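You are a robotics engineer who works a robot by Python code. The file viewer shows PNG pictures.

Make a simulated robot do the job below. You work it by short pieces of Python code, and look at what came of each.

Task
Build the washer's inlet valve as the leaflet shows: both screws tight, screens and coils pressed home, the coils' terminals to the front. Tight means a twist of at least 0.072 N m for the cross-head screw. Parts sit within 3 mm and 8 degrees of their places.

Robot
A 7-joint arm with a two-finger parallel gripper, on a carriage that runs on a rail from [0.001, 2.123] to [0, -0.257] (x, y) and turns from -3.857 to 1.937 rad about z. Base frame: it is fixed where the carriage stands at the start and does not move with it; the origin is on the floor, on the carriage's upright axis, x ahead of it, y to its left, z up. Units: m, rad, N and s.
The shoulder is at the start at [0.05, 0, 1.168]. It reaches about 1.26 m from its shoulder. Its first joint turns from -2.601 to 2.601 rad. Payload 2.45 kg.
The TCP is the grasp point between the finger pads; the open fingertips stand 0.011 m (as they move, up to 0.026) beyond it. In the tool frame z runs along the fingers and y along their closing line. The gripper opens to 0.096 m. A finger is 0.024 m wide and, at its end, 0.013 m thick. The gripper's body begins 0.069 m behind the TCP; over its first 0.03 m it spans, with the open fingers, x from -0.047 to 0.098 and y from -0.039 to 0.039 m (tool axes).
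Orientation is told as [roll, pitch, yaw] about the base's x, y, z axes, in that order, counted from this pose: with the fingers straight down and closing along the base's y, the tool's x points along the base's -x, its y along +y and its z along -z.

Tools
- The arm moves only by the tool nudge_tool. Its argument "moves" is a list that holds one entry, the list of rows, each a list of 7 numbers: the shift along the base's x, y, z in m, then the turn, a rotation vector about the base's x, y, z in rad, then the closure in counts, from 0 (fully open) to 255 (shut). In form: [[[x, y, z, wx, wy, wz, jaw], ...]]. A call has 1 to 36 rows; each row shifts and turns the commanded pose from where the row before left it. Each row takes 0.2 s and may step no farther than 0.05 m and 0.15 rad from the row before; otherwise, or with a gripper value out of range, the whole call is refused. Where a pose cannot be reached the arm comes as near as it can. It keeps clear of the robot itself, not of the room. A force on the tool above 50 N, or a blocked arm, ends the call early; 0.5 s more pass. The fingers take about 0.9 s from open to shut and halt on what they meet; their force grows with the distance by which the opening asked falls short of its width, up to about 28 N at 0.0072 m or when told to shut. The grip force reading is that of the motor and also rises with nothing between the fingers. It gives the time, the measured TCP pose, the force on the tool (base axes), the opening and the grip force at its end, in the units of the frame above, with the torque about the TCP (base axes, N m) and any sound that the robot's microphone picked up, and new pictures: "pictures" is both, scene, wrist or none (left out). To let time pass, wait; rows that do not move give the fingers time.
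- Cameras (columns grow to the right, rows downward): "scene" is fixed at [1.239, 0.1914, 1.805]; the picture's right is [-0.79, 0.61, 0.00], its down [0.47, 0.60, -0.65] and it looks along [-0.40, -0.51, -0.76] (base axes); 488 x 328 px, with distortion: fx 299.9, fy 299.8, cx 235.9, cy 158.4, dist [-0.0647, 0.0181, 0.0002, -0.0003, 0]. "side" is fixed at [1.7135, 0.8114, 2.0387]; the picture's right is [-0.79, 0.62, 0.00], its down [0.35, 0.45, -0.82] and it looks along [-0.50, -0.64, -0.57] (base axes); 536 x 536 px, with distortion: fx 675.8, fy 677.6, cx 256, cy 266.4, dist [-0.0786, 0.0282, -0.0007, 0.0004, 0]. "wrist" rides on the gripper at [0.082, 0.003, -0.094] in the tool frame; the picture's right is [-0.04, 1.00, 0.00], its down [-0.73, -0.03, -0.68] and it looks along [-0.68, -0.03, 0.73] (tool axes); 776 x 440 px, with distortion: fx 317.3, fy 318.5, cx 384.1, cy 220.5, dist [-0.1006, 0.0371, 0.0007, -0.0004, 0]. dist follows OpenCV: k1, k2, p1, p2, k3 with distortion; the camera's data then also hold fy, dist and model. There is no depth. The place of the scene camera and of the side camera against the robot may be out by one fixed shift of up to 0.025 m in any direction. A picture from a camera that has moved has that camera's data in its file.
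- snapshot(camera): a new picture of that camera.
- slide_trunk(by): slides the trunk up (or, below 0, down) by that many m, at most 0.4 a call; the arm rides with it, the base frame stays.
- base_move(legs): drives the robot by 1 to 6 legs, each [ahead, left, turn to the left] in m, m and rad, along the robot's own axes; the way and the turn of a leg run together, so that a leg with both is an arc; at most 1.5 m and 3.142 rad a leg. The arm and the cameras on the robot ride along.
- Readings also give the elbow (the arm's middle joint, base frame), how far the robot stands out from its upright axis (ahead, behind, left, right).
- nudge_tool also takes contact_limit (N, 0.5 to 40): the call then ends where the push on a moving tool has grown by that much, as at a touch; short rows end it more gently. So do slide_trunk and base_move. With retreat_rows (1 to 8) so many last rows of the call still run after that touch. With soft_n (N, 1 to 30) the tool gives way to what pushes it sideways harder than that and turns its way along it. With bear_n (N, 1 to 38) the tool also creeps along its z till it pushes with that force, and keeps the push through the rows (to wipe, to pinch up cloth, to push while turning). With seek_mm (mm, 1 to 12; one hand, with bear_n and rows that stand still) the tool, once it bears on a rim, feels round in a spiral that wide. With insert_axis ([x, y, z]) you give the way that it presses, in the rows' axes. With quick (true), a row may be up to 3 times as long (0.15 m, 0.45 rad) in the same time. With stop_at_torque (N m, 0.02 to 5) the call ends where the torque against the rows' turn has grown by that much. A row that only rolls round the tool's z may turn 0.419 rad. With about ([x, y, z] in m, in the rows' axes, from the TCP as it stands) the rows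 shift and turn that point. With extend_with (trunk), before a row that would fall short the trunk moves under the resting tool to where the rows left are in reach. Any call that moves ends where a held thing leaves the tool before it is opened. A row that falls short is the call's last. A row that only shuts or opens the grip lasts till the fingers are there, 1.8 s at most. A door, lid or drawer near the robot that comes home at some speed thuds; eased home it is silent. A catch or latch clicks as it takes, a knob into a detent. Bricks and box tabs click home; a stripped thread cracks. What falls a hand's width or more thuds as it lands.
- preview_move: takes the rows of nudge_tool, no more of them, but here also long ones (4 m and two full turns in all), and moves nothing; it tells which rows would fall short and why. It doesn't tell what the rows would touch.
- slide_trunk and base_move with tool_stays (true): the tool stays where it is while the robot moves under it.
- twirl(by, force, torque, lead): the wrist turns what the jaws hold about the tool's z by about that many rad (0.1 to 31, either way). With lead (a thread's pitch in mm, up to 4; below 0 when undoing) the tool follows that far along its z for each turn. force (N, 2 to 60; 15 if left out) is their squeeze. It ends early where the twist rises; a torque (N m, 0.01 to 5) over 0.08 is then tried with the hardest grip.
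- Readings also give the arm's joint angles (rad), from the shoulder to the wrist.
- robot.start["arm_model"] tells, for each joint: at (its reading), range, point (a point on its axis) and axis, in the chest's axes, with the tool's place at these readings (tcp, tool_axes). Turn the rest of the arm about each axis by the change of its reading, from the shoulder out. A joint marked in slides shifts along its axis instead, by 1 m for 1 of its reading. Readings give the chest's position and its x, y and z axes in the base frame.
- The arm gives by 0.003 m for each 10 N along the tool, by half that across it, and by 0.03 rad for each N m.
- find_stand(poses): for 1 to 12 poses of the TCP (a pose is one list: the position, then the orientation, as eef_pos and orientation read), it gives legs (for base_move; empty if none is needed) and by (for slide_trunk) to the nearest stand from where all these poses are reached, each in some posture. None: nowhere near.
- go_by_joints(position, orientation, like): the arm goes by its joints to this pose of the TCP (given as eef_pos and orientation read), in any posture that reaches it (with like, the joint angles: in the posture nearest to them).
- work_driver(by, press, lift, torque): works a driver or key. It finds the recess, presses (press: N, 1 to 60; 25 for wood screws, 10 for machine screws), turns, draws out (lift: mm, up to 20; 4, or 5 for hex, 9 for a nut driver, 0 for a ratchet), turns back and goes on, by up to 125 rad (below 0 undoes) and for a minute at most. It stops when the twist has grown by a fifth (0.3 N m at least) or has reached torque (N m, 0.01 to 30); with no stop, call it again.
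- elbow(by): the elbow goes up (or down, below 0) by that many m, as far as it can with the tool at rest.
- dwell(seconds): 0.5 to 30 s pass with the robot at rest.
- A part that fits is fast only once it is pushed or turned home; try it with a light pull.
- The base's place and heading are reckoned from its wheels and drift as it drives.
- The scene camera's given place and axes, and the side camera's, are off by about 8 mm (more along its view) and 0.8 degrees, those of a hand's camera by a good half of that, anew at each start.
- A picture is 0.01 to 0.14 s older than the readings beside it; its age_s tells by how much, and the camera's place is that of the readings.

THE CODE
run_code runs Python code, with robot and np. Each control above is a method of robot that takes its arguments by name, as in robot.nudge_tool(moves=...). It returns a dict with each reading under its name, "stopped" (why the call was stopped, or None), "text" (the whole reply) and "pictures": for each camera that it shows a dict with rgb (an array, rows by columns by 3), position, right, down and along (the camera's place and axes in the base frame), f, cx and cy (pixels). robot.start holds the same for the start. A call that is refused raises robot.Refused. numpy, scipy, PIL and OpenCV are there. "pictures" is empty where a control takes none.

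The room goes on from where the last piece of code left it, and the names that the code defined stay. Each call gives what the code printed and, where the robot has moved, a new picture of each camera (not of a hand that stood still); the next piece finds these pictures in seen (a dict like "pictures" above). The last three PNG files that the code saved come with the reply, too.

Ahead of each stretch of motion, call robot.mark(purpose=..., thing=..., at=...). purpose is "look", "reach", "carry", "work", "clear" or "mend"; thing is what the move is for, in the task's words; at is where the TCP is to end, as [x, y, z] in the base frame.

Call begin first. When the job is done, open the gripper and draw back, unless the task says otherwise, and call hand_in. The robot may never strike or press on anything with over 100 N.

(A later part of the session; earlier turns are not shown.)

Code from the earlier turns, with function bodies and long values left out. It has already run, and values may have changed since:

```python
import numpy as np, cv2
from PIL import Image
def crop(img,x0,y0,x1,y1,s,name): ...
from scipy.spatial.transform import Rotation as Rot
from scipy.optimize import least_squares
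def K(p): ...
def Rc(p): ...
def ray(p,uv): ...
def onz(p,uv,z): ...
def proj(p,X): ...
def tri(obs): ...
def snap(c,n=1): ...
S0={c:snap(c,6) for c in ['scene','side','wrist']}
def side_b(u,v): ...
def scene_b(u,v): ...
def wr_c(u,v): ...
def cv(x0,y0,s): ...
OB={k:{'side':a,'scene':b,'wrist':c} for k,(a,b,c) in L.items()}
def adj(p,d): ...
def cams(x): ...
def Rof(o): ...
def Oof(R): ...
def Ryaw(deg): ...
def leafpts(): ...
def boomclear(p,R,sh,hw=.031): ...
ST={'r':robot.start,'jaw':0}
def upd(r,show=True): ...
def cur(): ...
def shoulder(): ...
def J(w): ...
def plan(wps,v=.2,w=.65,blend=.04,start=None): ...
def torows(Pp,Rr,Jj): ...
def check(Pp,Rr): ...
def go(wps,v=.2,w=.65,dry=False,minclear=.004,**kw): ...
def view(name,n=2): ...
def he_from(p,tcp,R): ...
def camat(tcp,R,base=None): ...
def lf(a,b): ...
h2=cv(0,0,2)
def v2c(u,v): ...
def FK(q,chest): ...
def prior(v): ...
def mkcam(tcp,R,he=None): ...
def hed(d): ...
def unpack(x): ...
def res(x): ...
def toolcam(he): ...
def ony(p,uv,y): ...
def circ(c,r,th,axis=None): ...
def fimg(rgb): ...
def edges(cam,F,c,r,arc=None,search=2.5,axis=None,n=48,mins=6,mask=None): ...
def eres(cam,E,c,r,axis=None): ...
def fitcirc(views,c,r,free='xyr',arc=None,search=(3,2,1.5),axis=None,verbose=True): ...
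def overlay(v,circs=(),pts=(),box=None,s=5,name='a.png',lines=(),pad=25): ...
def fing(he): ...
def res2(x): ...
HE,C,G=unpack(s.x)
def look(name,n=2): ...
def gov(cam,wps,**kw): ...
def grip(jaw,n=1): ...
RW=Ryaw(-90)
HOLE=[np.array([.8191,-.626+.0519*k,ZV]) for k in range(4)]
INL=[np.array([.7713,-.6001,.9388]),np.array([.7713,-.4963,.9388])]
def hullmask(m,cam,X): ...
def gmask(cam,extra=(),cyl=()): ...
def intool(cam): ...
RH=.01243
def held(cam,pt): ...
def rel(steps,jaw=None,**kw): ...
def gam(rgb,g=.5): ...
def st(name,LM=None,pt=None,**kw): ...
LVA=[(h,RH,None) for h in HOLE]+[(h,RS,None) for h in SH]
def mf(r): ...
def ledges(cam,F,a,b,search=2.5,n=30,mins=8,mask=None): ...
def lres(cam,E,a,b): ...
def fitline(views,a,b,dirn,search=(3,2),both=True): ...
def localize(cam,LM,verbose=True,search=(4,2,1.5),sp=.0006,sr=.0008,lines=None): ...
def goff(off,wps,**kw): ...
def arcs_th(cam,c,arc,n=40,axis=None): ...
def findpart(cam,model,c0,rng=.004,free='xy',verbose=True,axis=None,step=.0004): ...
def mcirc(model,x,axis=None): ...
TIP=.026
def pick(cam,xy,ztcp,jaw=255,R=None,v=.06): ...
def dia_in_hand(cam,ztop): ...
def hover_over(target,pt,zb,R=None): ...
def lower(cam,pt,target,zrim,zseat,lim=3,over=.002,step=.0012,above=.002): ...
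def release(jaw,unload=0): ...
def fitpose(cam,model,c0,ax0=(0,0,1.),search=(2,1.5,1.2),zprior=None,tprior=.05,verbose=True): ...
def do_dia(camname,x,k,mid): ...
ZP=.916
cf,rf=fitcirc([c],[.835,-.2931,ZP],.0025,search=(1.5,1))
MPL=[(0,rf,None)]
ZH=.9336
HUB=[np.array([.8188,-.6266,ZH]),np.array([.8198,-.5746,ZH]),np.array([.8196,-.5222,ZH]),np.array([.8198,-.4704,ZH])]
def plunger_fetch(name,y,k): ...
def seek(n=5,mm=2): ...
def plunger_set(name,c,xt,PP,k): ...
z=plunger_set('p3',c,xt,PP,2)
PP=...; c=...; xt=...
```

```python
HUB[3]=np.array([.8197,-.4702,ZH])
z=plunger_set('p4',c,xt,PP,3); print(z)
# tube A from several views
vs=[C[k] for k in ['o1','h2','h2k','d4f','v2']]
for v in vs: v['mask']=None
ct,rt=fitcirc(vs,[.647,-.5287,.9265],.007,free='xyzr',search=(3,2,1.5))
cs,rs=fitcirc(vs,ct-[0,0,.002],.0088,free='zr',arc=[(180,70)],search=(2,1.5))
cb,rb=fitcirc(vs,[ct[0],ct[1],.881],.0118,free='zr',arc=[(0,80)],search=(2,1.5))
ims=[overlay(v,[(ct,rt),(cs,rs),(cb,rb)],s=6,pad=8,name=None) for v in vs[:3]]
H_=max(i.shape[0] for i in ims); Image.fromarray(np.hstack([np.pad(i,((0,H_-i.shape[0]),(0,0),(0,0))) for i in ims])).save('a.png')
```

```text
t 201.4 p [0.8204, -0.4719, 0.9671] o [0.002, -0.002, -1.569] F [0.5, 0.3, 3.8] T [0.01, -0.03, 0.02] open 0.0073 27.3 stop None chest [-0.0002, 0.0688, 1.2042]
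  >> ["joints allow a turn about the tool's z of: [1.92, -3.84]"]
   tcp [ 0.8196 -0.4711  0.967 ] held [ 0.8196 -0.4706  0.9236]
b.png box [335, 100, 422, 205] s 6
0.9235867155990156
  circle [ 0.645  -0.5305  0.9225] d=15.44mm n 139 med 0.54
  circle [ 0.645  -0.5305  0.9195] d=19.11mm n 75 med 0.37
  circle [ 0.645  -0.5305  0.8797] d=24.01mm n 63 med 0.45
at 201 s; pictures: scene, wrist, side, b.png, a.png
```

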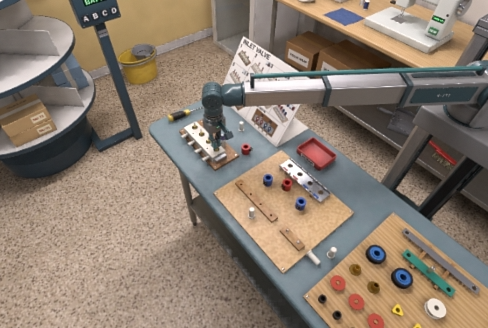

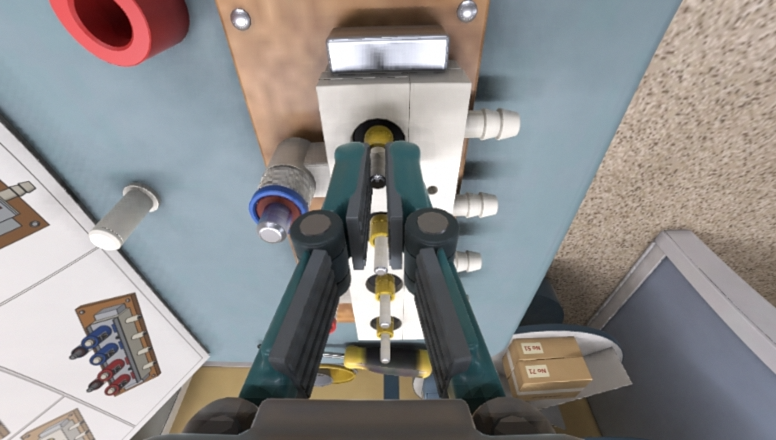

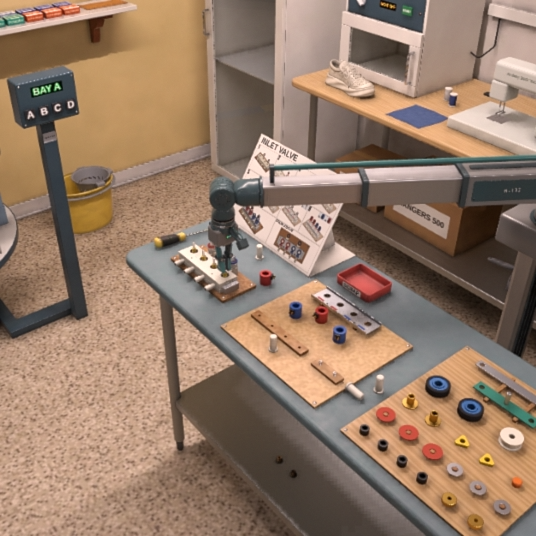

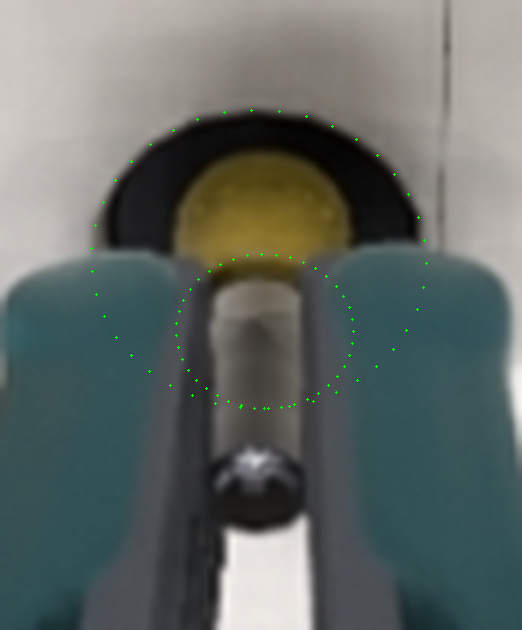

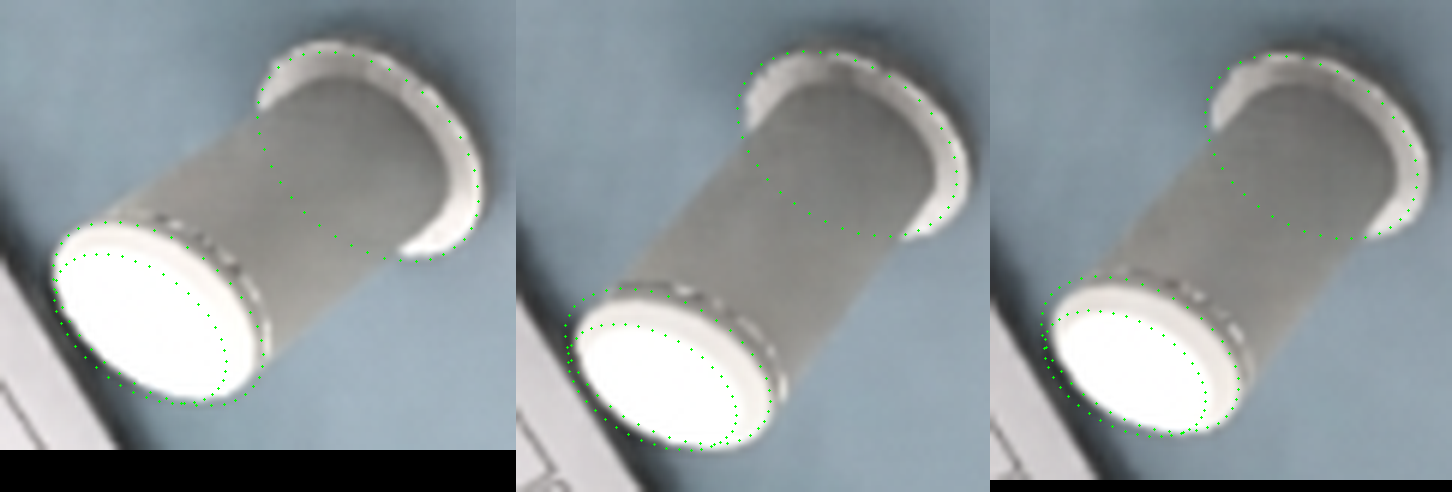

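```python
# refine the leaflet's right edge from the wrist pictures
v=C['d1']; print('BR',onz(v,(302,105),.8812).round(4))
print(tri([(C['v3'],h2(250,48)),(C['d1'],(302,105)),(C['v4'],h2(410,533)),(C['p1'],(62,217))]))
# re-register the fixed cameras on the wrist-based landmarks
W={'hole1':HOLE[0],'hole2':HOLE[1],'hole3':HOLE[2],'hole4':HOLE[3],'boardscrew':G['bd1'],'basescrew':G['bsRR'],'bs2':G['bsFR'],'brhole1':G['br1'],'tubeB_top':G['tubeB'],'redinlet':INL[0],'leafBL':G['leafBL'],'diaA_top':np.array([.6358,-.3719,.897])}
OB['diaC']={'side':side_b(994,588),'scene':scene_b(897,630)}; W['diaC']=np.array([.6815,-.0032,.9045])
OB['diaD']={'side':side_b(796,845),'scene':scene_b(722,946)}; W['diaD']=np.array([.9226,.0746,.8975])
W['fingerL']=np.array([0.4846,-0.7744+.054,1.1964-.011])
CF={}
for cn in ['side','scene']:
    def rs_(d): q=adj(S0[cn],d); return np.concatenate([(proj(q,W[n])[0]-OB[n][cn])/(.4 if n!='fingerL' else 1.) for n in W]+[d[:3]/.015,d[3:]/.012])
    s=least_squares(rs_,np.zeros(6),loss='soft_l1'); CF[cn]=adj(S0[cn],s.x); print(cn,s.x.round(4),np.abs(s.fun).mean().round(2))
for n in ['leafTL','leafTR','leafBR']: print(n,tri([(CF[cn],OB[n][cn]) for cn in CF]+([(C['v0'],(236.5,29.5))] if n=='leafTL' else [])))
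for nm,a,b in [('bush',(410,396),(356,266)),('red',(385,414),(338,283)),('black',(364,428),(322,298))]: print(nm,tri([(CF['side'],a),(CF['scene'],b)])[0].round(3))
def Rtilt(deg,base=None): return Rot.from_rotvec([-np.radians(deg),0,0]).as_matrix()@(RW if base is None else base)
for deg in (0,10,15,20,25):
    R=Rtilt(deg); p=np.array([.646,-.529,.912])-R[:,2]*TIP; print(deg,boomclear(p,R,shoulder()))
```

```text
BR [ 0.6    -0.359   0.8812]
(array([ 0.59984201, -0.35877221,  0.88162992]), [array([ 0.6, -0.3]), array([-0.7, -0.2]), array([ 0.2, -0.4]), array([-0.4,  1. ])])
side [-0.0062 -0.0011 -0.0063 -0.0038  0.0029  0.0001] 0.42
scene [-0.0019  0.0111 -0.0078  0.0002 -0.0015  0.0042] 0.45
leafTL (array([ 0.44498403, -0.77557585,  1.14386275]), [array([0.3, 0.2]), array([0.2, 0.1]), array([-2.6,  3.1])])
leafTR (array([ 0.44990082, -0.35662719,  1.14498984]), [array([-0.,  0.]), array([ 0., -0.])])
leafBR (array([ 0.59546216, -0.35959995,  0.88126565]), [array([ 0.1, -0. ]), array([-0.1,  0. ])])
bush [0.753 0.165 0.909]
red [0.833 0.163 0.902]
black [0.9   0.163 0.903]
0 (-0.0099, 0.8457)
10 (0.0044, 0.8167)
15 (0.0126, 0.8032)
20 (0.0211, 0.7903)
25 (0.0292, 0.7785)
at 201 s; pictures: none, as the robot has not moved
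```

```python
LEAF={'TL':np.array([.443,-.777,1.147]),'TR':np.array([.449,-.3565,1.147]),'BL':np.array([.594,-.778,.881]),'BR':np.array([.600,-.3585,.881])}
ZT=.881; ZB=.888
robot.mark(purpose='clear',thing='plunger',at=[.82,-.47,1.0])
release(200,.0015)
R20=Rtilt(20)
def tcp_for(tip,R,off=TIP): return np.array(tip,float)-R[:,2]*off
robot.mark(purpose='reach',thing='tube',at=list(map(float,tcp_for([.646,-.529,.909],R20))))
p=cur()[0]
go([(p+[0,0,.032],RW,None,.12),(tcp_for([.72,-.505,.98],R20),Rtilt(15),165),(tcp_for([.646,-.529,.965],R20),R20,160),(tcp_for([.646,-.529,.945],R20),R20,None,.1)])
c=look('tA'); gmask(c)
ct,rt=fitcirc([c],[.646,-.529,.925],.007,search=(4,2,1.5)); overlay(c,[(ct,rt),(ct-[0,0,.044],.012),(ct-[0,0,.041],.012)],s=7,pad=22)
```

```text
t 202.3 p [0.8204, -0.4719, 0.967] o [0.002, -0.002, -1.569] F [-0.2, 0.2, -0.2] T [0.01, -0.03, 0.03] open 0.0206 0.1 stop None chest [-0.0, 0.0685, 1.2041]
  >> ["joints allow a turn about the tool's z of: [1.92, -3.84]"]
t 204.7 p [0.6461, -0.5196, 0.968] o [-0.001, -0.345, -1.573] F [0.4, 0.3, 0.4] T [0.0, 0.0, -0.03] open 0.0355 0.1 stop None chest [-0.0, 0.0686, 1.2042]
  >> ["joints allow a turn about the tool's z of: [2.094, -3.84]"]
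  circle [ 0.6483 -0.5291  0.925 ] d=14.16mm n 43 med 0.14
a.png box [338, 25, 429, 165] s 7
at 205 s; pictures: scene, wrist, side, a.png
```

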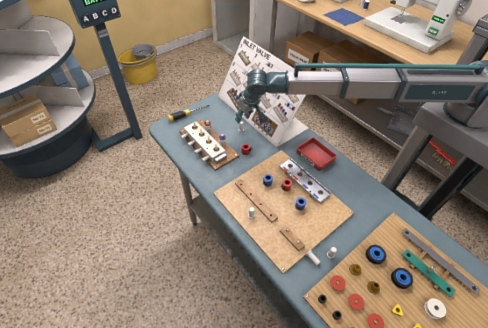

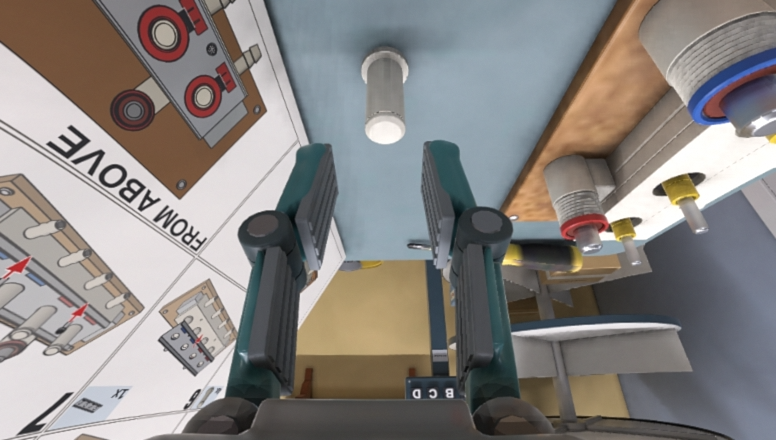

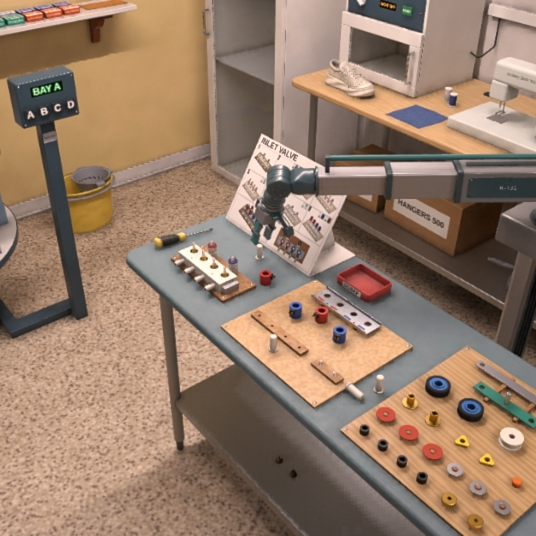

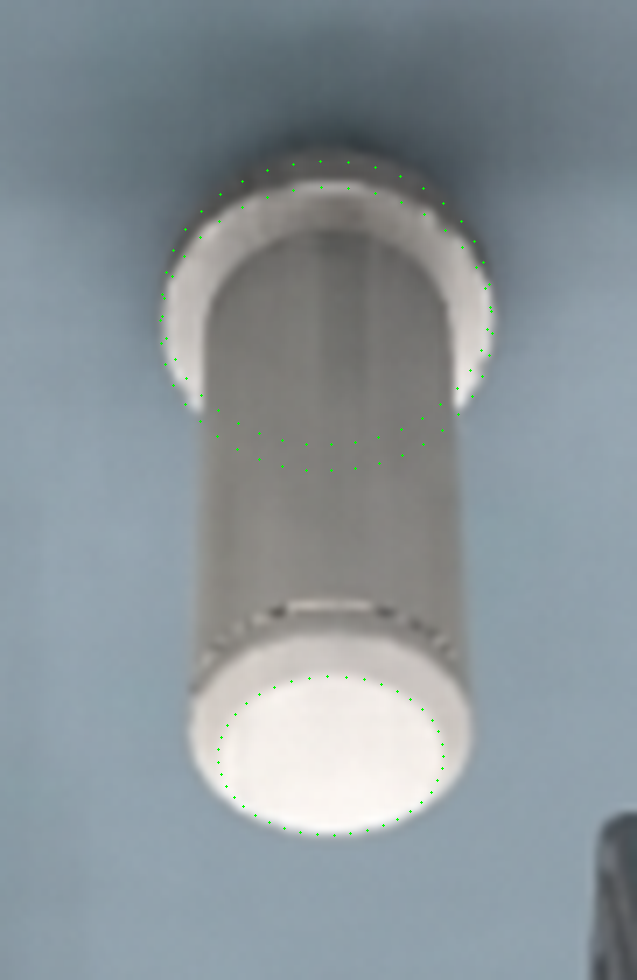

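```python
c=C['tA']
cf,rfl=fitcirc([c],[.6483,-.5285,ZT+.003],.012,arc=[(0,115)],search=(2,1.5))
cj,rj=fitcirc([c],cf,.009,free='r',arc=[(0,70)],search=(2,1.5))
cbm,_=fitcirc([c],cf-[0,0,.003],rfl,free='z',arc=[(0,50)],search=(2,1.5))
ct,rt=fitcirc([c],[cf[0],cf[1],.926],.007,free='xzr',search=(2,1.5))
cs,rs=fitcirc([c],ct-[0,0,.002],.009,free='zr',arc=[(0,100)],search=(2,1.5))
overlay(c,[(cf,rfl),(cj,rj),(cbm,rfl),(ct,rt),(cs,rs)],s=8,pad=10)
```

```text
circle [ 0.6484 -0.5284  0.884 ] d=23.71mm n 31 med 0.09
  circle [ 0.6484 -0.5284  0.884 ] d=16.74mm n 19 med 0.29
  circle [ 0.6484 -0.5284  0.8807] d=23.71mm n 8 med 0.08
  circle [ 0.6483 -0.5284  0.9256] d=14.06mm n 45 med 0.14
  circle [ 0.6483 -0.5284  0.9238] d=17.58mm n 27 med 0.09
a.png box [350, 36, 417, 153] s 8
at 205 s; pictures: a.png
```

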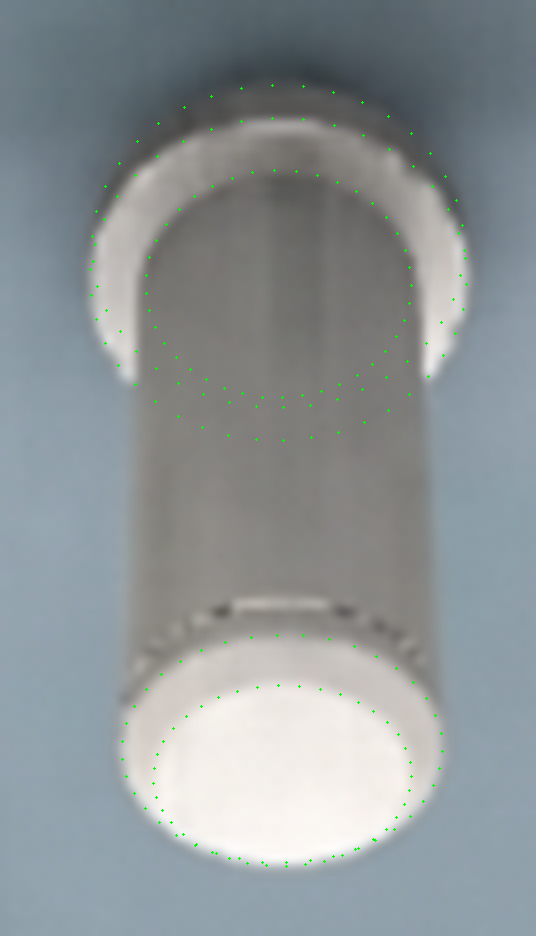

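```python
MT=[(.0448,.00703,None),(.043,.0088,[(0,100)]),(.0033,.01185,[(0,110)])]
MTH=[(.0448,.00703,None),(.043,.0088,[(0,55)]),(.0033,.01185,[(0,60)]),(.0036,.0087,[(0,60)])]
def pick3(cam,tcp,R=None,jaw=255,v=.06):
    p,_=cur(); tgt=np.array(tcp)+p-cam['tcp']; mid=np.array([tgt[0],tgt[1],(p[2]+tgt[2])/2])
    Pp,Rr,Jj=plan([(mid,R,None,v*1.3),(tgt,R,None,v)]); rows=torows(Pp,Rr,Jj); c=check(Pp,Rr); assert c[0]>.004 and c[1]<1.054,c
    rows+=[[0,0,0,0,0,0,rows[-1][6]],[0,0,0,0,0,0,jaw]]
    r=robot.nudge_tool(moves=[rows]); ST['jaw']=jaw; return upd(r)
def tube_in_hand(cam,base,name=None):
    """base: where it stood (world); gives bottom centre and axis in the tool frame"""
    t=intool(cam); ax=cam['R'].T@[0,0,1.]; b=cam['R'].T@(np.array(base)-cam['tcp']); b[1]=0
    # search in the plane across the axis, keeping the height
    u=np.cross([0,1,0],ax); best=None
    for du in np.arange(-.002,.0021,.0005):
        bb=b+du*u; E=[edges(t,t['F'],bb+m[0]*ax,m[1],m[2],1.2,ax) for m in MTH]; sc=sum((np.abs(eres(t,e,bb+m[0]*ax,m[1],ax))<.6).sum() for e,m in zip(E,MTH))
        if best is None or sc>best[0]: best=(sc,bb)
    x=np.zeros(4); b=best[1]; w=np.array([0,1.,0])
    P=lambda x:(b+x[0]*u+x[1]*w,(ax+x[2]*u+x[3]*w)/np.linalg.norm(ax+x[2]*u+x[3]*w))
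    for sr in (2,1.5,1.2):
        bb,aa=P(x); Es=[edges(t,t['F'],bb+m[0]*aa,m[1],m[2],sr,aa,n=72) for m in MTH]
        def f(x): bb,aa=P(x); return np.concatenate([eres(t,E,bb+m[0]*aa,m[1],aa)/.3 for E,m in zip(Es,MTH)]+[x[2:]/.02])
        x=least_squares(f,x,x_scale=[.001,.001,.02,.02],loss='cauchy',f_scale=1.5).x
    bb,aa=P(x); print('  tube in hand',bb.round(4),'axis',aa.round(3),'tilt',x[2:].round(3),'n',[len(E) for E in Es],[round(float(np.median(eres(t,E,bb+m[0]*aa,m[1],aa))),2) if len(E) else None for E,m in zip(Es,MTH)])
    if name: overlay(t,mcirc(MTH,bb,aa),s=7,pad=15,name=name)
    return bb,aa
baseA=np.array([.6484,-.5284,.8807])
pick3(C['tA'],tcp_for(baseA+[0,0,.0275],R20),R20)
c=look('tAa'); PB,AX=tube_in_hand(c,baseA,'a.png')
```

```text
t 206.7 p [0.6489, -0.5183, 0.9332] o [0.004, -0.35, -1.575] F [-0.5, -0.3, -0.1] T [-0.02, -0.01, -0.01] open 0.0176 27.9 stop None chest [-0.0, 0.0686, 1.2042]
  >> ['mean force: [0.17, -0.27, -0.34]', "joints allow a turn about the tool's z of: [2.094, -3.84]"]
  tube in hand [ 0.0088 -0.0002  0.0522] axis [-0.347  0.003 -0.938] tilt [ 0.004 -0.001] n [72, 23, 25, 3] [-0.03, 0.19, 0.09, -0.08]
a.png box [336, 88, 419, 228] s 7
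at 207 s; pictures: scene, wrist, side, a.png
```

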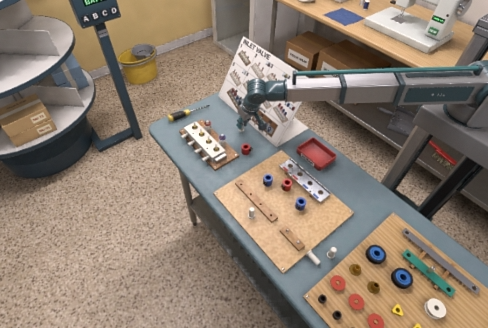

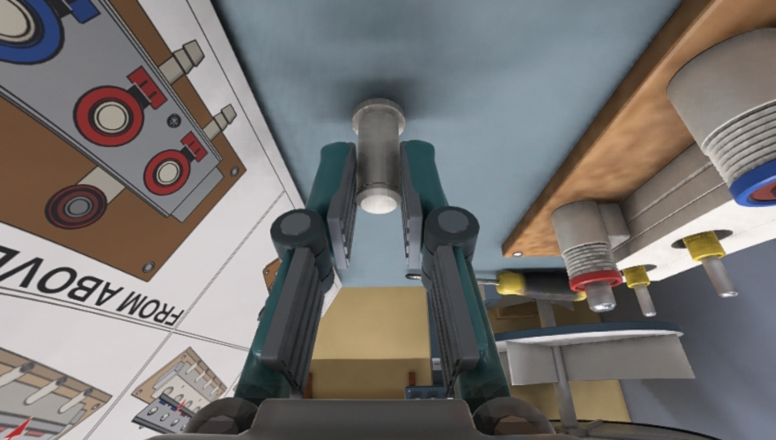

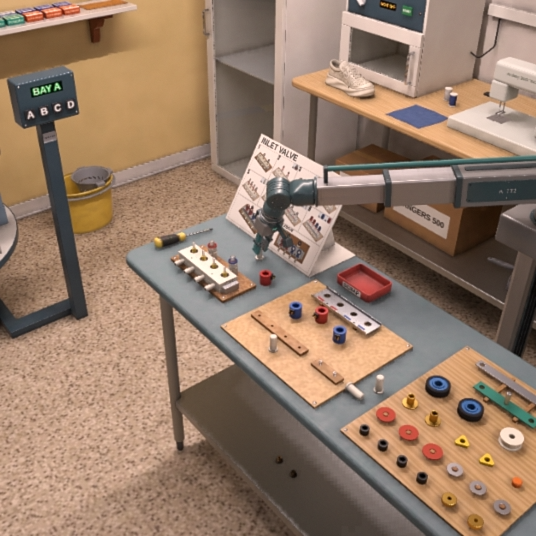

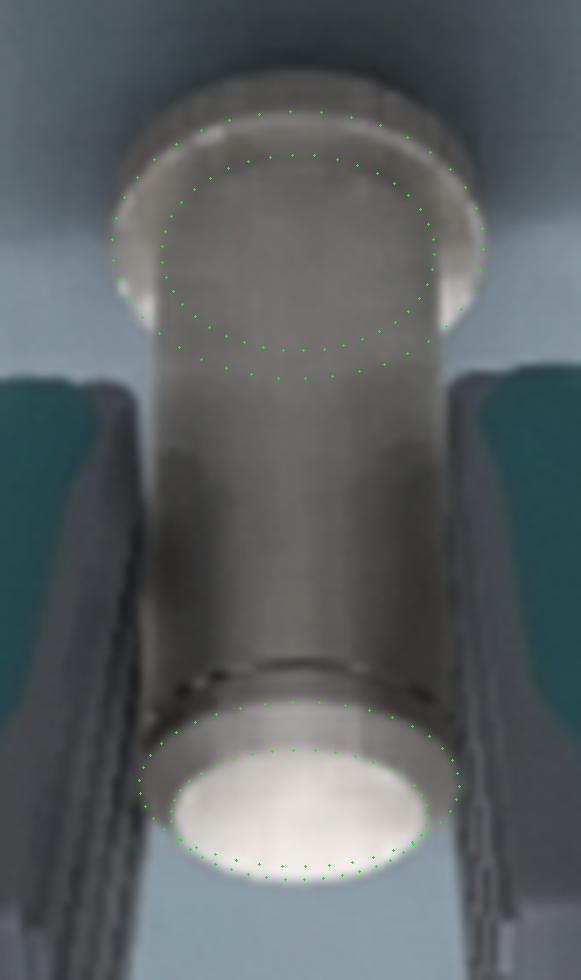

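```python
def Rupright(AX,Rnom):
    a=Rnom@AX; v=np.cross(a,[0,0,1.]); return Rot.from_rotvec(v/max(np.linalg.norm(v),1e-9)*np.arcsin(np.linalg.norm(v))).as_matrix()@Rnom
def tubemask(cam,PB,AX,done):
    gmask(cam,cyl=[(HUB[j]-[0,0,.003],.0095 if j in done else .0066,.035 if j in done else .022) for j in range(4)])
    m=cam['mask']; th=np.linspace(0,6.3,16); tc=toolcam(HE)
    hullmask(m,tc,np.vstack([circ(PB-.001*AX,.0128,th,AX),circ(PB+.005*AX,.0128,th,AX)])); hullmask(m,tc,np.vstack([circ(PB,.01,th,AX),circ(PB+.046*AX,.01,th,AX)]))
def stt(name,PB,AX,done,verbose=False):
    c=look(name); tubemask(c,PB,AX,done); localize(c,LVA,verbose=verbose); b=held(c,PB); print('   tcp',c['tcp'].round(4),'bottom',b.round(4),'axis',(c['R']@AX).round(3)); return c
robot.mark(purpose='carry',thing='tube',at=[.819,-.617,.972])
Rt=Rupright(AX,R20); p=cur()[0]
go([(p+[0,0,.07],Rt,None,.15),(hover_over([.74,-.58],PB,.975,Rt),Rt,None),(hover_over(HUB[0],PB,.975,Rt),Rt,None),(hover_over(HUB[0],PB,.960,Rt),Rt,None,.07)])
c=stt('tAb',PB,AX,[],True)
c['mask']=None; overlay(c,[(held(c,PB),.01185),(HOLE[0],RH),(HUB[0],.00625),(HUB[0]+[0,0,.02],.0035)],s=6,pad=30)
```

```text
t 209.1 p [0.8183, -0.6169, 1.0118] o [0.002, -0.355, -1.565] F [0.3, -0.3, -0.4] T [0.02, -0.01, 0.04] open 0.0176 28.3 stop None chest [0.0001, 0.0686, 1.2042]
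  >> ["joints allow a turn about the tool's z of: [2.094, -3.84]"]
  loc d [-0.94  1.06  0.27  0.08  0.03 -0.02] n [37, 0, 0, 0, 16, 0, 9, 9, 0, 7] med [0.07, None, None, None, 0.17, None, 0.17, 0.05, None, 0.19] tcp [ 0.8176 -0.6162  1.0121]
   tcp [ 0.8176 -0.6162  1.0121] bottom [ 0.8175 -0.6261  0.96  ] axis [0.002 0.002 1.   ]
a.png box [322, 14, 435, 166] s 6
at 209 s; pictures: scene, wrist, side, a.png
```

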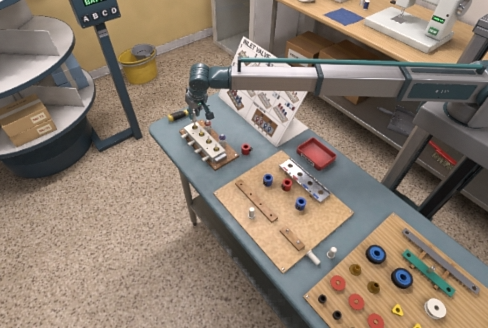

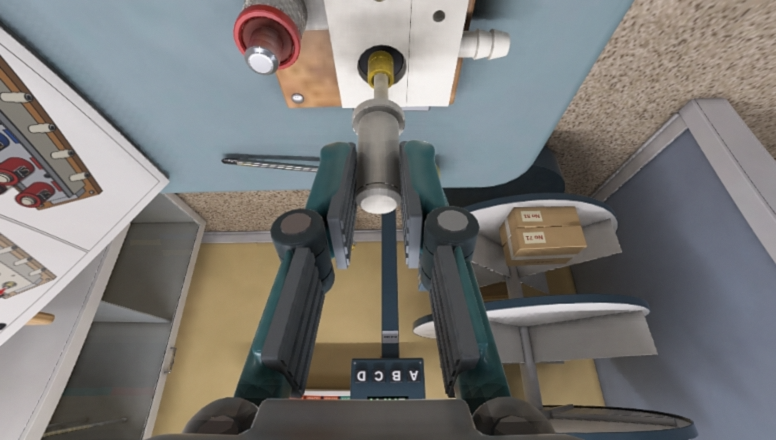

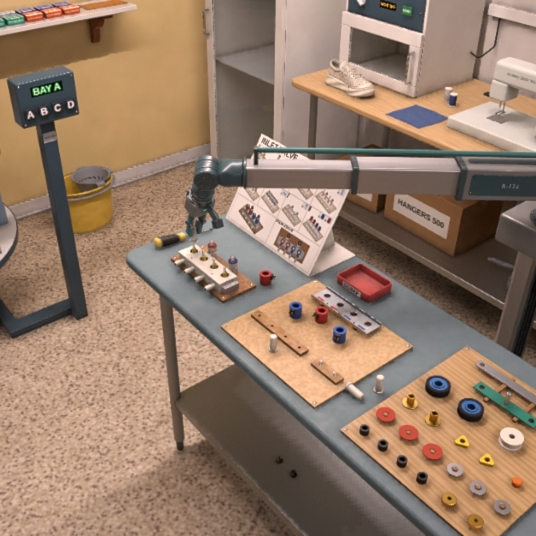

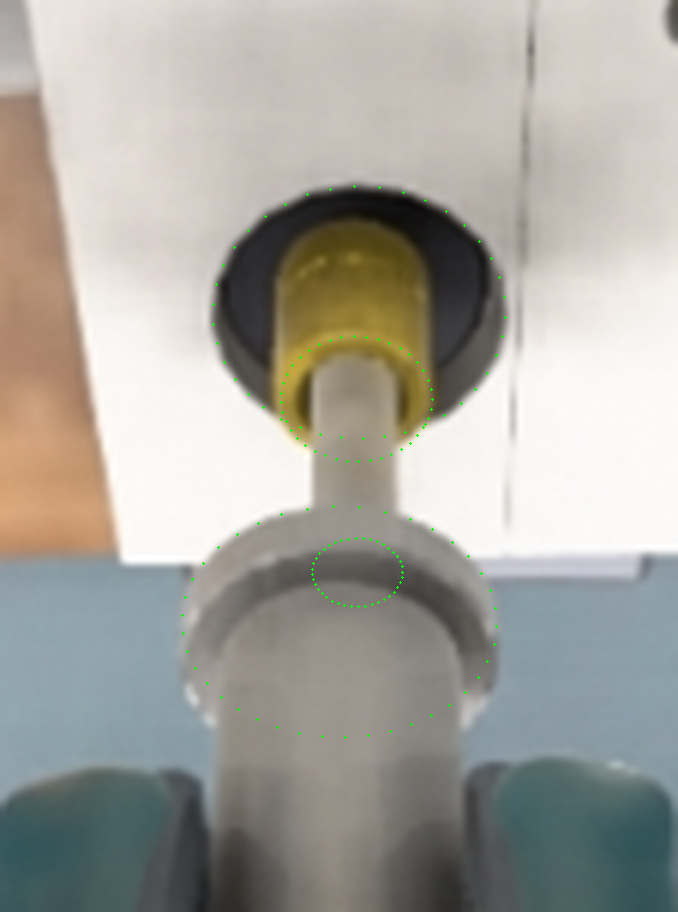

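```python
def tube_down1(name,c,PB,AX,k,done):
    tgt=(HUB[k]+HOLE[k])/2; d=np.array([tgt[0]+.0003,tgt[1],ZH+.0025])-held(c,PB)
    r=rel([((d[0],d[1],-.004),1),((0,0,d[2]+.004),5)],contact_limit=3)
    c=stt(name,PB,AX,done); print('   off',(held(c,PB)-tgt).round(4)); return c
def tube_down2(name,c,PB,AX,k,done):
    tgt=(HUB[k]+HOLE[k])/2; b=held(c,PB); d=np.array([tgt[0],tgt[1],ZH+.0005])-b
    r=rel([((d[0],d[1],d[2]),1),((0,0,-.0165),9)],contact_limit=5)
    c=stt(name,PB,AX,done); print('   off',(held(c,PB)-tgt).round(4))
    c['mask']=None; overlay(c,[(held(c,PB),.01185),(HOLE[k],RH)],s=7,pad=25); return c
c=tube_down1('tAc',C['tAb'],PB,AX,0,[])
c=tube_down2('tAd',c,PB,AX,0,[])
```

```text
t 210.8 p [0.8197, -0.6169, 0.9878] o [0.002, -0.355, -1.565] F [0.0, 0.3, -0.4] T [0.0, 0.0, -0.01] open 0.0176 28.2 stop None chest [-0.0, 0.0685, 1.2042]
  >> ["joints allow a turn about the tool's z of: [1.92, -3.84]"]
Traceback (most recent call last):
  File "code73", line 9, in stt
    c=look(name); tubemask(c,PB,AX,done); localize(c,LVA,verbose=verbose); b=held(c,PB); print('   tcp',c['tcp'].round(4),'bottom',b.round(4),'axis',(c['R']@AX).round(3)); return c
                  ~~~~~~~~^^^^^^^^^^^^^^
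  File "code73", line 5, in tubemask
    gmask(cam,cyl=[(HUB[j]-[0,0,.003],.0095 if j in done else .0066,.035 if j in done else .022) for j in range(4)])
    ~~~~~^^^^^^^^^^^^^^^^^^^^^^^^^^^^^^^^^^^^^^^^^^^^^^^^^^^^^^^^^^^^^^^^^^^^^^^^^^^^^^^^^^^^^^^^^^^^^^^^^^^^^^^^^^^
  File "code22", line 18, in gmask
    for (c0,r,h) in cyl: hullmask(m,cam,np.vstack([circ(c0,r,np.linspace(0,6.3,16)),circ(np.array(c0)+[0,0,h],r,np.linspace(0,6.3,16))]))
                         ~~~~~~~~^^^^^^^^^^^^^^^^^^^^^^^^^^^^^^^^^^^^^^^^^^^^^^^^^^^^^^^^^^^^^^^^^^^^^^^^^^^^^^^^^^^^^^^^^^^^^^^^^^^^^^^^
  File "code22", line 9, in hullmask
    cv2.fillConvexPoly(m,cv2.convexHull(np.round(proj(cam,X)).astype(np.int32)),1)
    ~~~~~~~~~~~~~~~~~~^^^^^^^^^^^^^^^^^^^^^^^^^^^^^^^^^^^^^^^^^^^^^^^^^^^^^^^^^^^^
cv2.error: OpenCV(4.12.0) /io/opencv/modules/imgproc/src/drawing.cpp:2404: error: (-215:Assertion failed) points.checkVector(2, CV_32S) >= 0 in function 'fillConvexPoly'
at 211 s; pictures: scene, wrist, side
```

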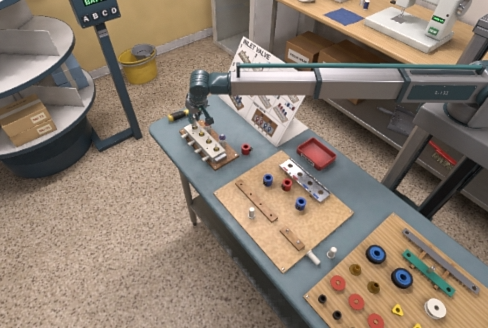

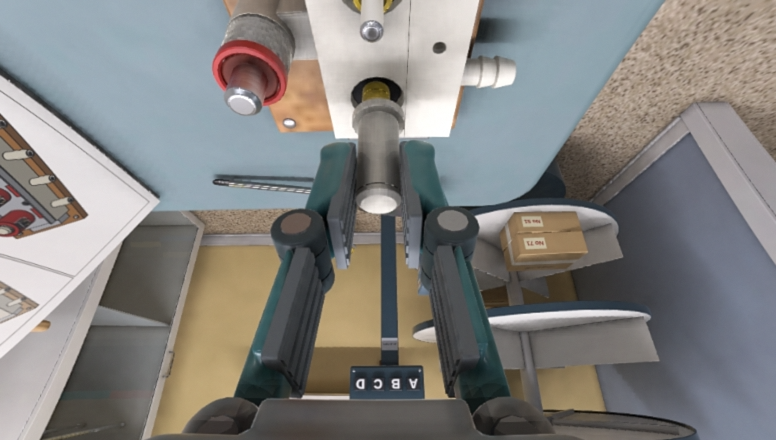

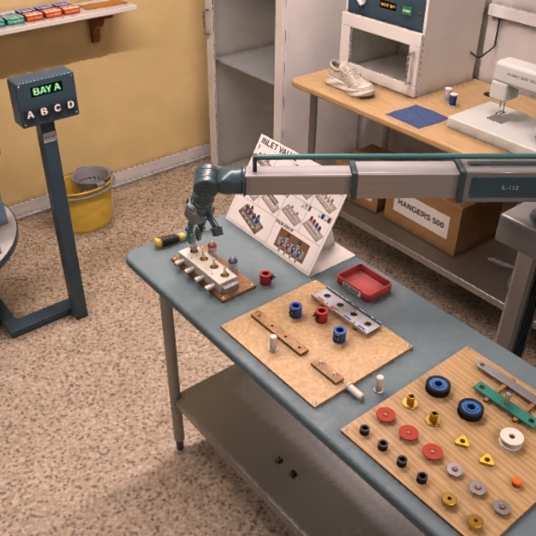

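```python
def hullmask(m,cam,X):
    X=np.array(X); q=(X-cam['position'])@Rc(cam); X=X[(q[:,2]>.015)&(np.hypot(q[:,0],q[:,1])<1.9*q[:,2])]
    if len(X)<3: return
    cv2.fillConvexPoly(m,cv2.convexHull(np.round(proj(cam,X)).astype(np.int32)),1)
c=stt('tAc',PB,AX,[],True)
c=tube_down2('tAd',c,PB,AX,0,[])
```

```text
loc d [-0.3   0.31  0.29  0.15 -0.08 -0.01] n [29, 2, 0, 0, 16, 0, 11, 11, 0, 1] med [0.08, 0.43, None, None, 0.2, None, 0.12, 0.07, None, 0.22] tcp [ 0.8198 -0.6166  0.9884]
   tcp [ 0.8198 -0.6166  0.9884] bottom [ 0.8197 -0.6265  0.9363] axis [0.002 0.001 1.   ]
t 213.0 p [0.8187, -0.6175, 0.9721] o [0.002, -0.356, -1.566] F [1.5, 0.2, 5.2] T [0.01, -0.06, 0.03] open 0.0176 28.1 stop None chest [-0.0003, 0.0689, 1.2043]
  >> ["joints allow a turn about the tool's z of: [1.92, -3.84]"]
   tcp [ 0.8184 -0.6157  0.9725] bottom [ 0.8183 -0.6257  0.9205] axis [0.    0.002 1.   ]
   off [-0.0006  0.0006 -0.0083]
a.png box [327, 72, 432, 168] s 7
at 213 s; pictures: scene, wrist, side, a.png
```

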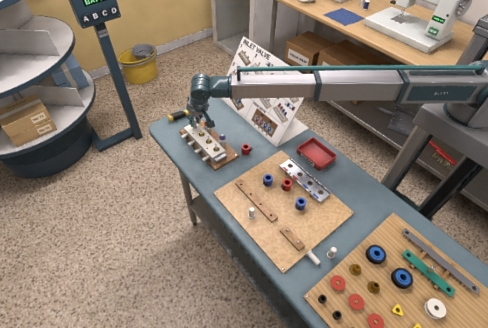

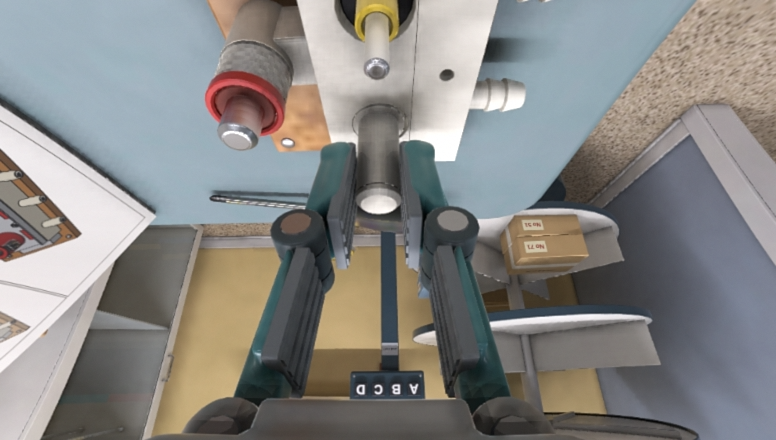

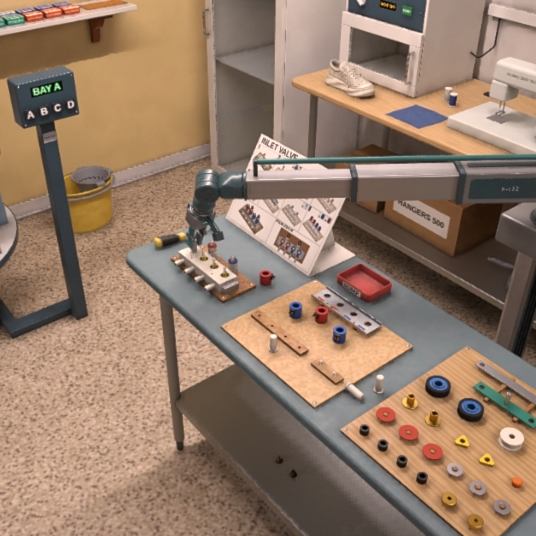

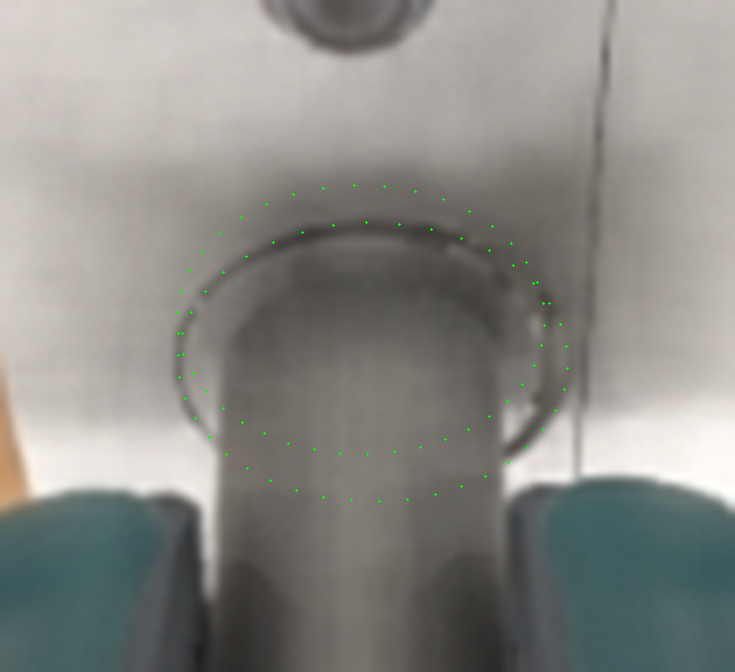

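```python
def tube_fetch(name,xy,zb,k,done,via,back):
    robot.mark(purpose='clear',thing='tube',at=[*map(float,cur()[0][:2]),1.015])
    release(175,.002)
    robot.mark(purpose='reach',thing='tube',at=[xy[0],xy[1],zb+.053])
    p=cur()[0]
    go([(p+[0,0,.04],None,None,.12),(via,RW,160),((xy[0],xy[1],1.0),RW,160),((xy[0],xy[1],zb+.088),RW,None,.1)])
    c=look(name); gmask(c); b=findpart(c,MT,[xy[0],xy[1],zb],rng=.005,step=.0005); findpart(c,MT,b,rng=0,free='xyz')
    overlay(c,mcirc(MT,b),s=6,pad=15,name='b.png')
    assert np.linalg.norm(b[:2]-xy)<.006
    pick3(c,b+[0,0,.027+TIP],RW)
    c=look(name+'a'); PB,AX=tube_in_hand(c,b,'c.png')
    robot.mark(purpose='carry',thing='tube',at=[.819,float(HUB[k][1]),.973])
    Rt=Rupright(AX,RW); p=cur()[0]
    go([(p+[0,0,.08],Rt,None,.15),(hover_over(back,PB,.978,Rt),Rt,None),(hover_over(HUB[k],PB,.975,Rt),Rt,None),(hover_over(HUB[k],PB,.960,Rt),Rt,None,.07)])
    c=stt(name+'b',PB,AX,done,True); return c,PB,AX
c,PB,AX=tube_fetch('tB',np.array([.8856,-.1735]),ZB-.0003,1,[0],(.84,-.45,1.025),(.83,-.47))
```

```text
t 213.9 p [0.8197, -0.6189, 0.9705] o [0.004, -0.358, -1.565] F [0.4, 0.1, -0.2] T [-0.01, 0.0, -0.02] open 0.0307 0.1 stop None chest [-0.0001, 0.0686, 1.2041]
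  >> ["joints allow a turn about the tool's z of: [1.92, -3.84]"]
t 217.7 p [0.8867, -0.1723, 0.976] o [-0.007, 0.004, -1.572] F [0.1, -0.5, -1.0] T [-0.01, 0.0, 0.0] open 0.0362 0.0 stop None chest [-0.0, 0.0686, 1.2042]
  >> ["joints allow a turn about the tool's z of: [1.571, -4.189]"]
  part [ 0.8858 -0.1736  0.8877] score 5.9 n [32, 27, 27] med [-0.12, -0.02, 0.08]
  part [ 0.8859 -0.1721  0.8909] score 6.0 n [40, 27, 24] med [0.05, 0.02, -0.29]
b.png box [344, 74, 417, 177] s 6
t 219.8 p [0.8846, -0.1733, 0.9409] o [0.001, -0.001, -1.572] F [0.6, -0.8, -0.3] T [0.0, 0.0, 0.0] open 0.0176 27.8 stop None chest [-0.0, 0.0685, 1.2042]
  >> ['mean force: [-0.28, 0.2, -0.04]', "joints allow a turn about the tool's z of: [1.571, -4.189]"]
  tube in hand [ 0.     -0.0001  0.0529] axis [-0.019 -0.003 -1.   ] tilt [ 0.018 -0.003] n [57, 21, 23, 15] [0.01, -0.13, 0.12, -0.46]
c.png box [338, 99, 419, 225] s 7
t 223.6 p [0.8219, -0.5749, 1.0126] o [-0.001, -0.018, -1.573] F [0.0, 0.7, -0.1] T [-0.01, 0.01, 0.0] open 0.0176 27.8 stop None chest [-0.0, 0.0685, 1.2042]
  >> ["joints allow a turn about the tool's z of: [2.094, -3.84]"]
  loc d [-0.73  0.68  1.07  0.06  0.07  0.66] n [0, 35, 12, 0, 0, 0, 11, 11, 0, 0] med [None, 0.07, 0.15, None, None, None, 0.05, 0.13, None, None] tcp [ 0.8207 -0.5743  1.0138]
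   tcp [ 0.8207 -0.5743  1.0138] bottom [ 0.8205 -0.5752  0.9609] axis [-0.001 -0.002  1.   ]
at 224 s; pictures: scene, wrist, side, b.png, c.png
```

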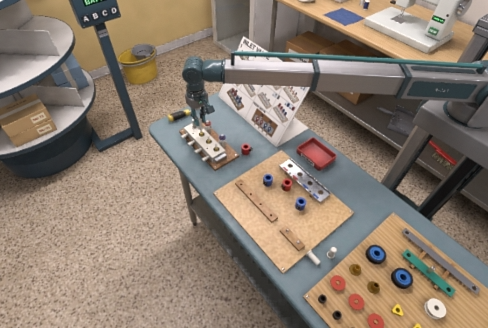

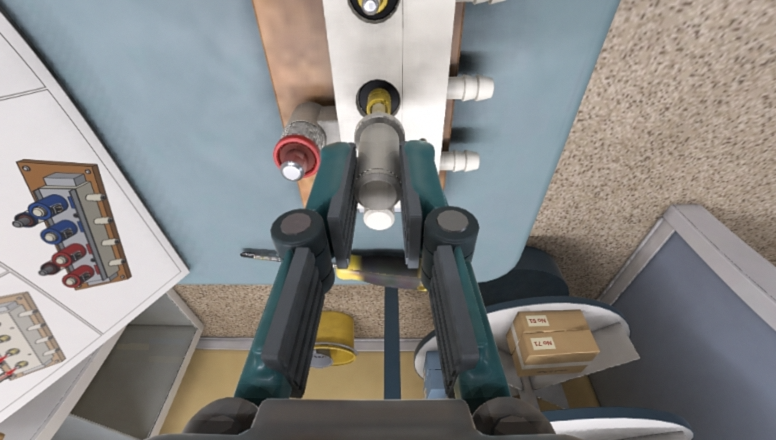

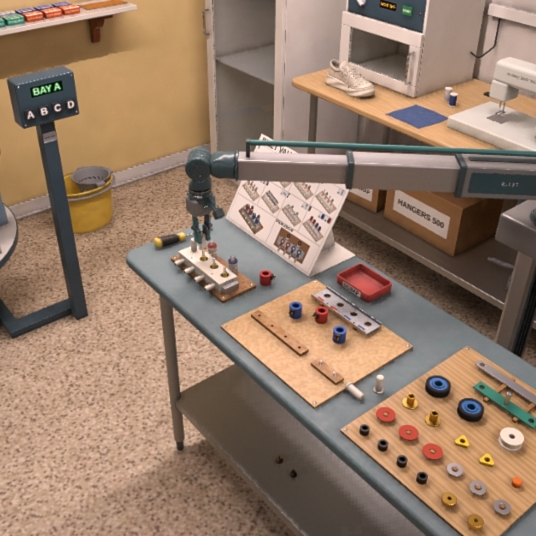

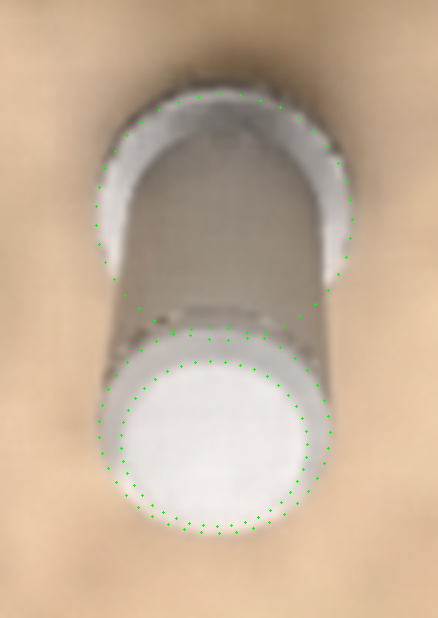

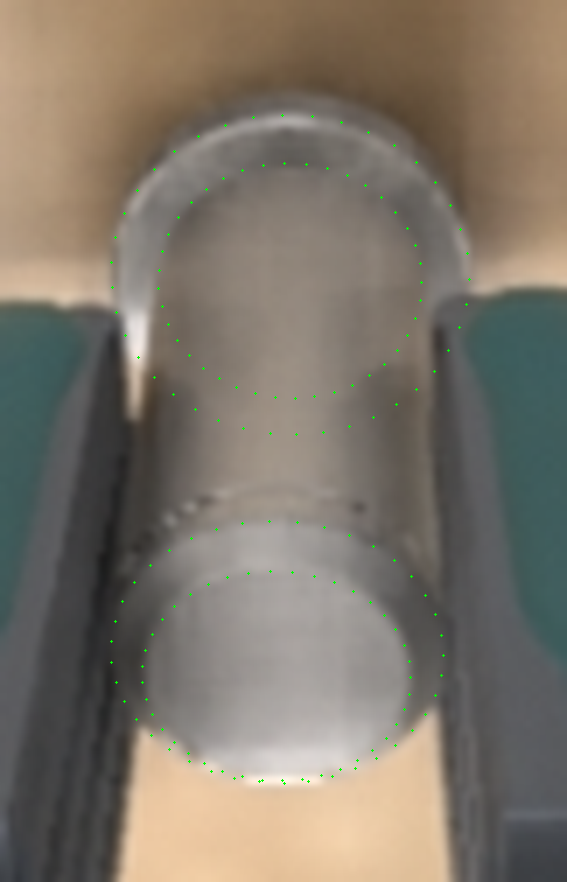

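```python
c=tube_down1('tBc',c,PB,AX,1,[0])
c=tube_down2('tBd',c,PB,AX,1,[0])
```

```text
t 225.2 p [0.8196, -0.5741, 0.9881] o [-0.001, -0.018, -1.573] F [-0.4, -0.1, 0.1] T [0.01, 0.0, 0.02] open 0.0176 28.0 stop None chest [-0.0, 0.0685, 1.2042]
  >> ["joints allow a turn about the tool's z of: [2.094, -3.84]"]
   tcp [ 0.8192 -0.5728  0.9884] bottom [ 0.819  -0.5737  0.9355] axis [-0.002 -0.001  1.   ]
   off [-0.0005  0.0006  0.0067]
t 226.7 p [0.8206, -0.5749, 0.9849] o [-0.001, -0.018, -1.573] F [0.0, -0.7, -0.1] T [0.03, 0.01, 0.0] open 0.0176 27.8 stop stopped in row 5: the force on the tool changed by as much as was asked; the commanded pose now lies on the row's line, as far along as the tool got chest [0.0002, 0.0685, 1.2041]
  >> ["joints allow a turn about the tool's z of: [2.094, -3.84]", "stopped in row 5: the force on the tool changed by as much as was asked; the commanded pose now lies on the row's line, as far along as the tool got"]
   tcp [ 0.8192 -0.5729  0.9863] bottom [ 0.8189 -0.5738  0.9334] axis [-0.002 -0.002  1.   ]
   off [-0.0005  0.0006  0.0046]
a.png box [329, 77, 429, 181] s 7
at 227 s; pictures: scene, wrist, side, a.png
```

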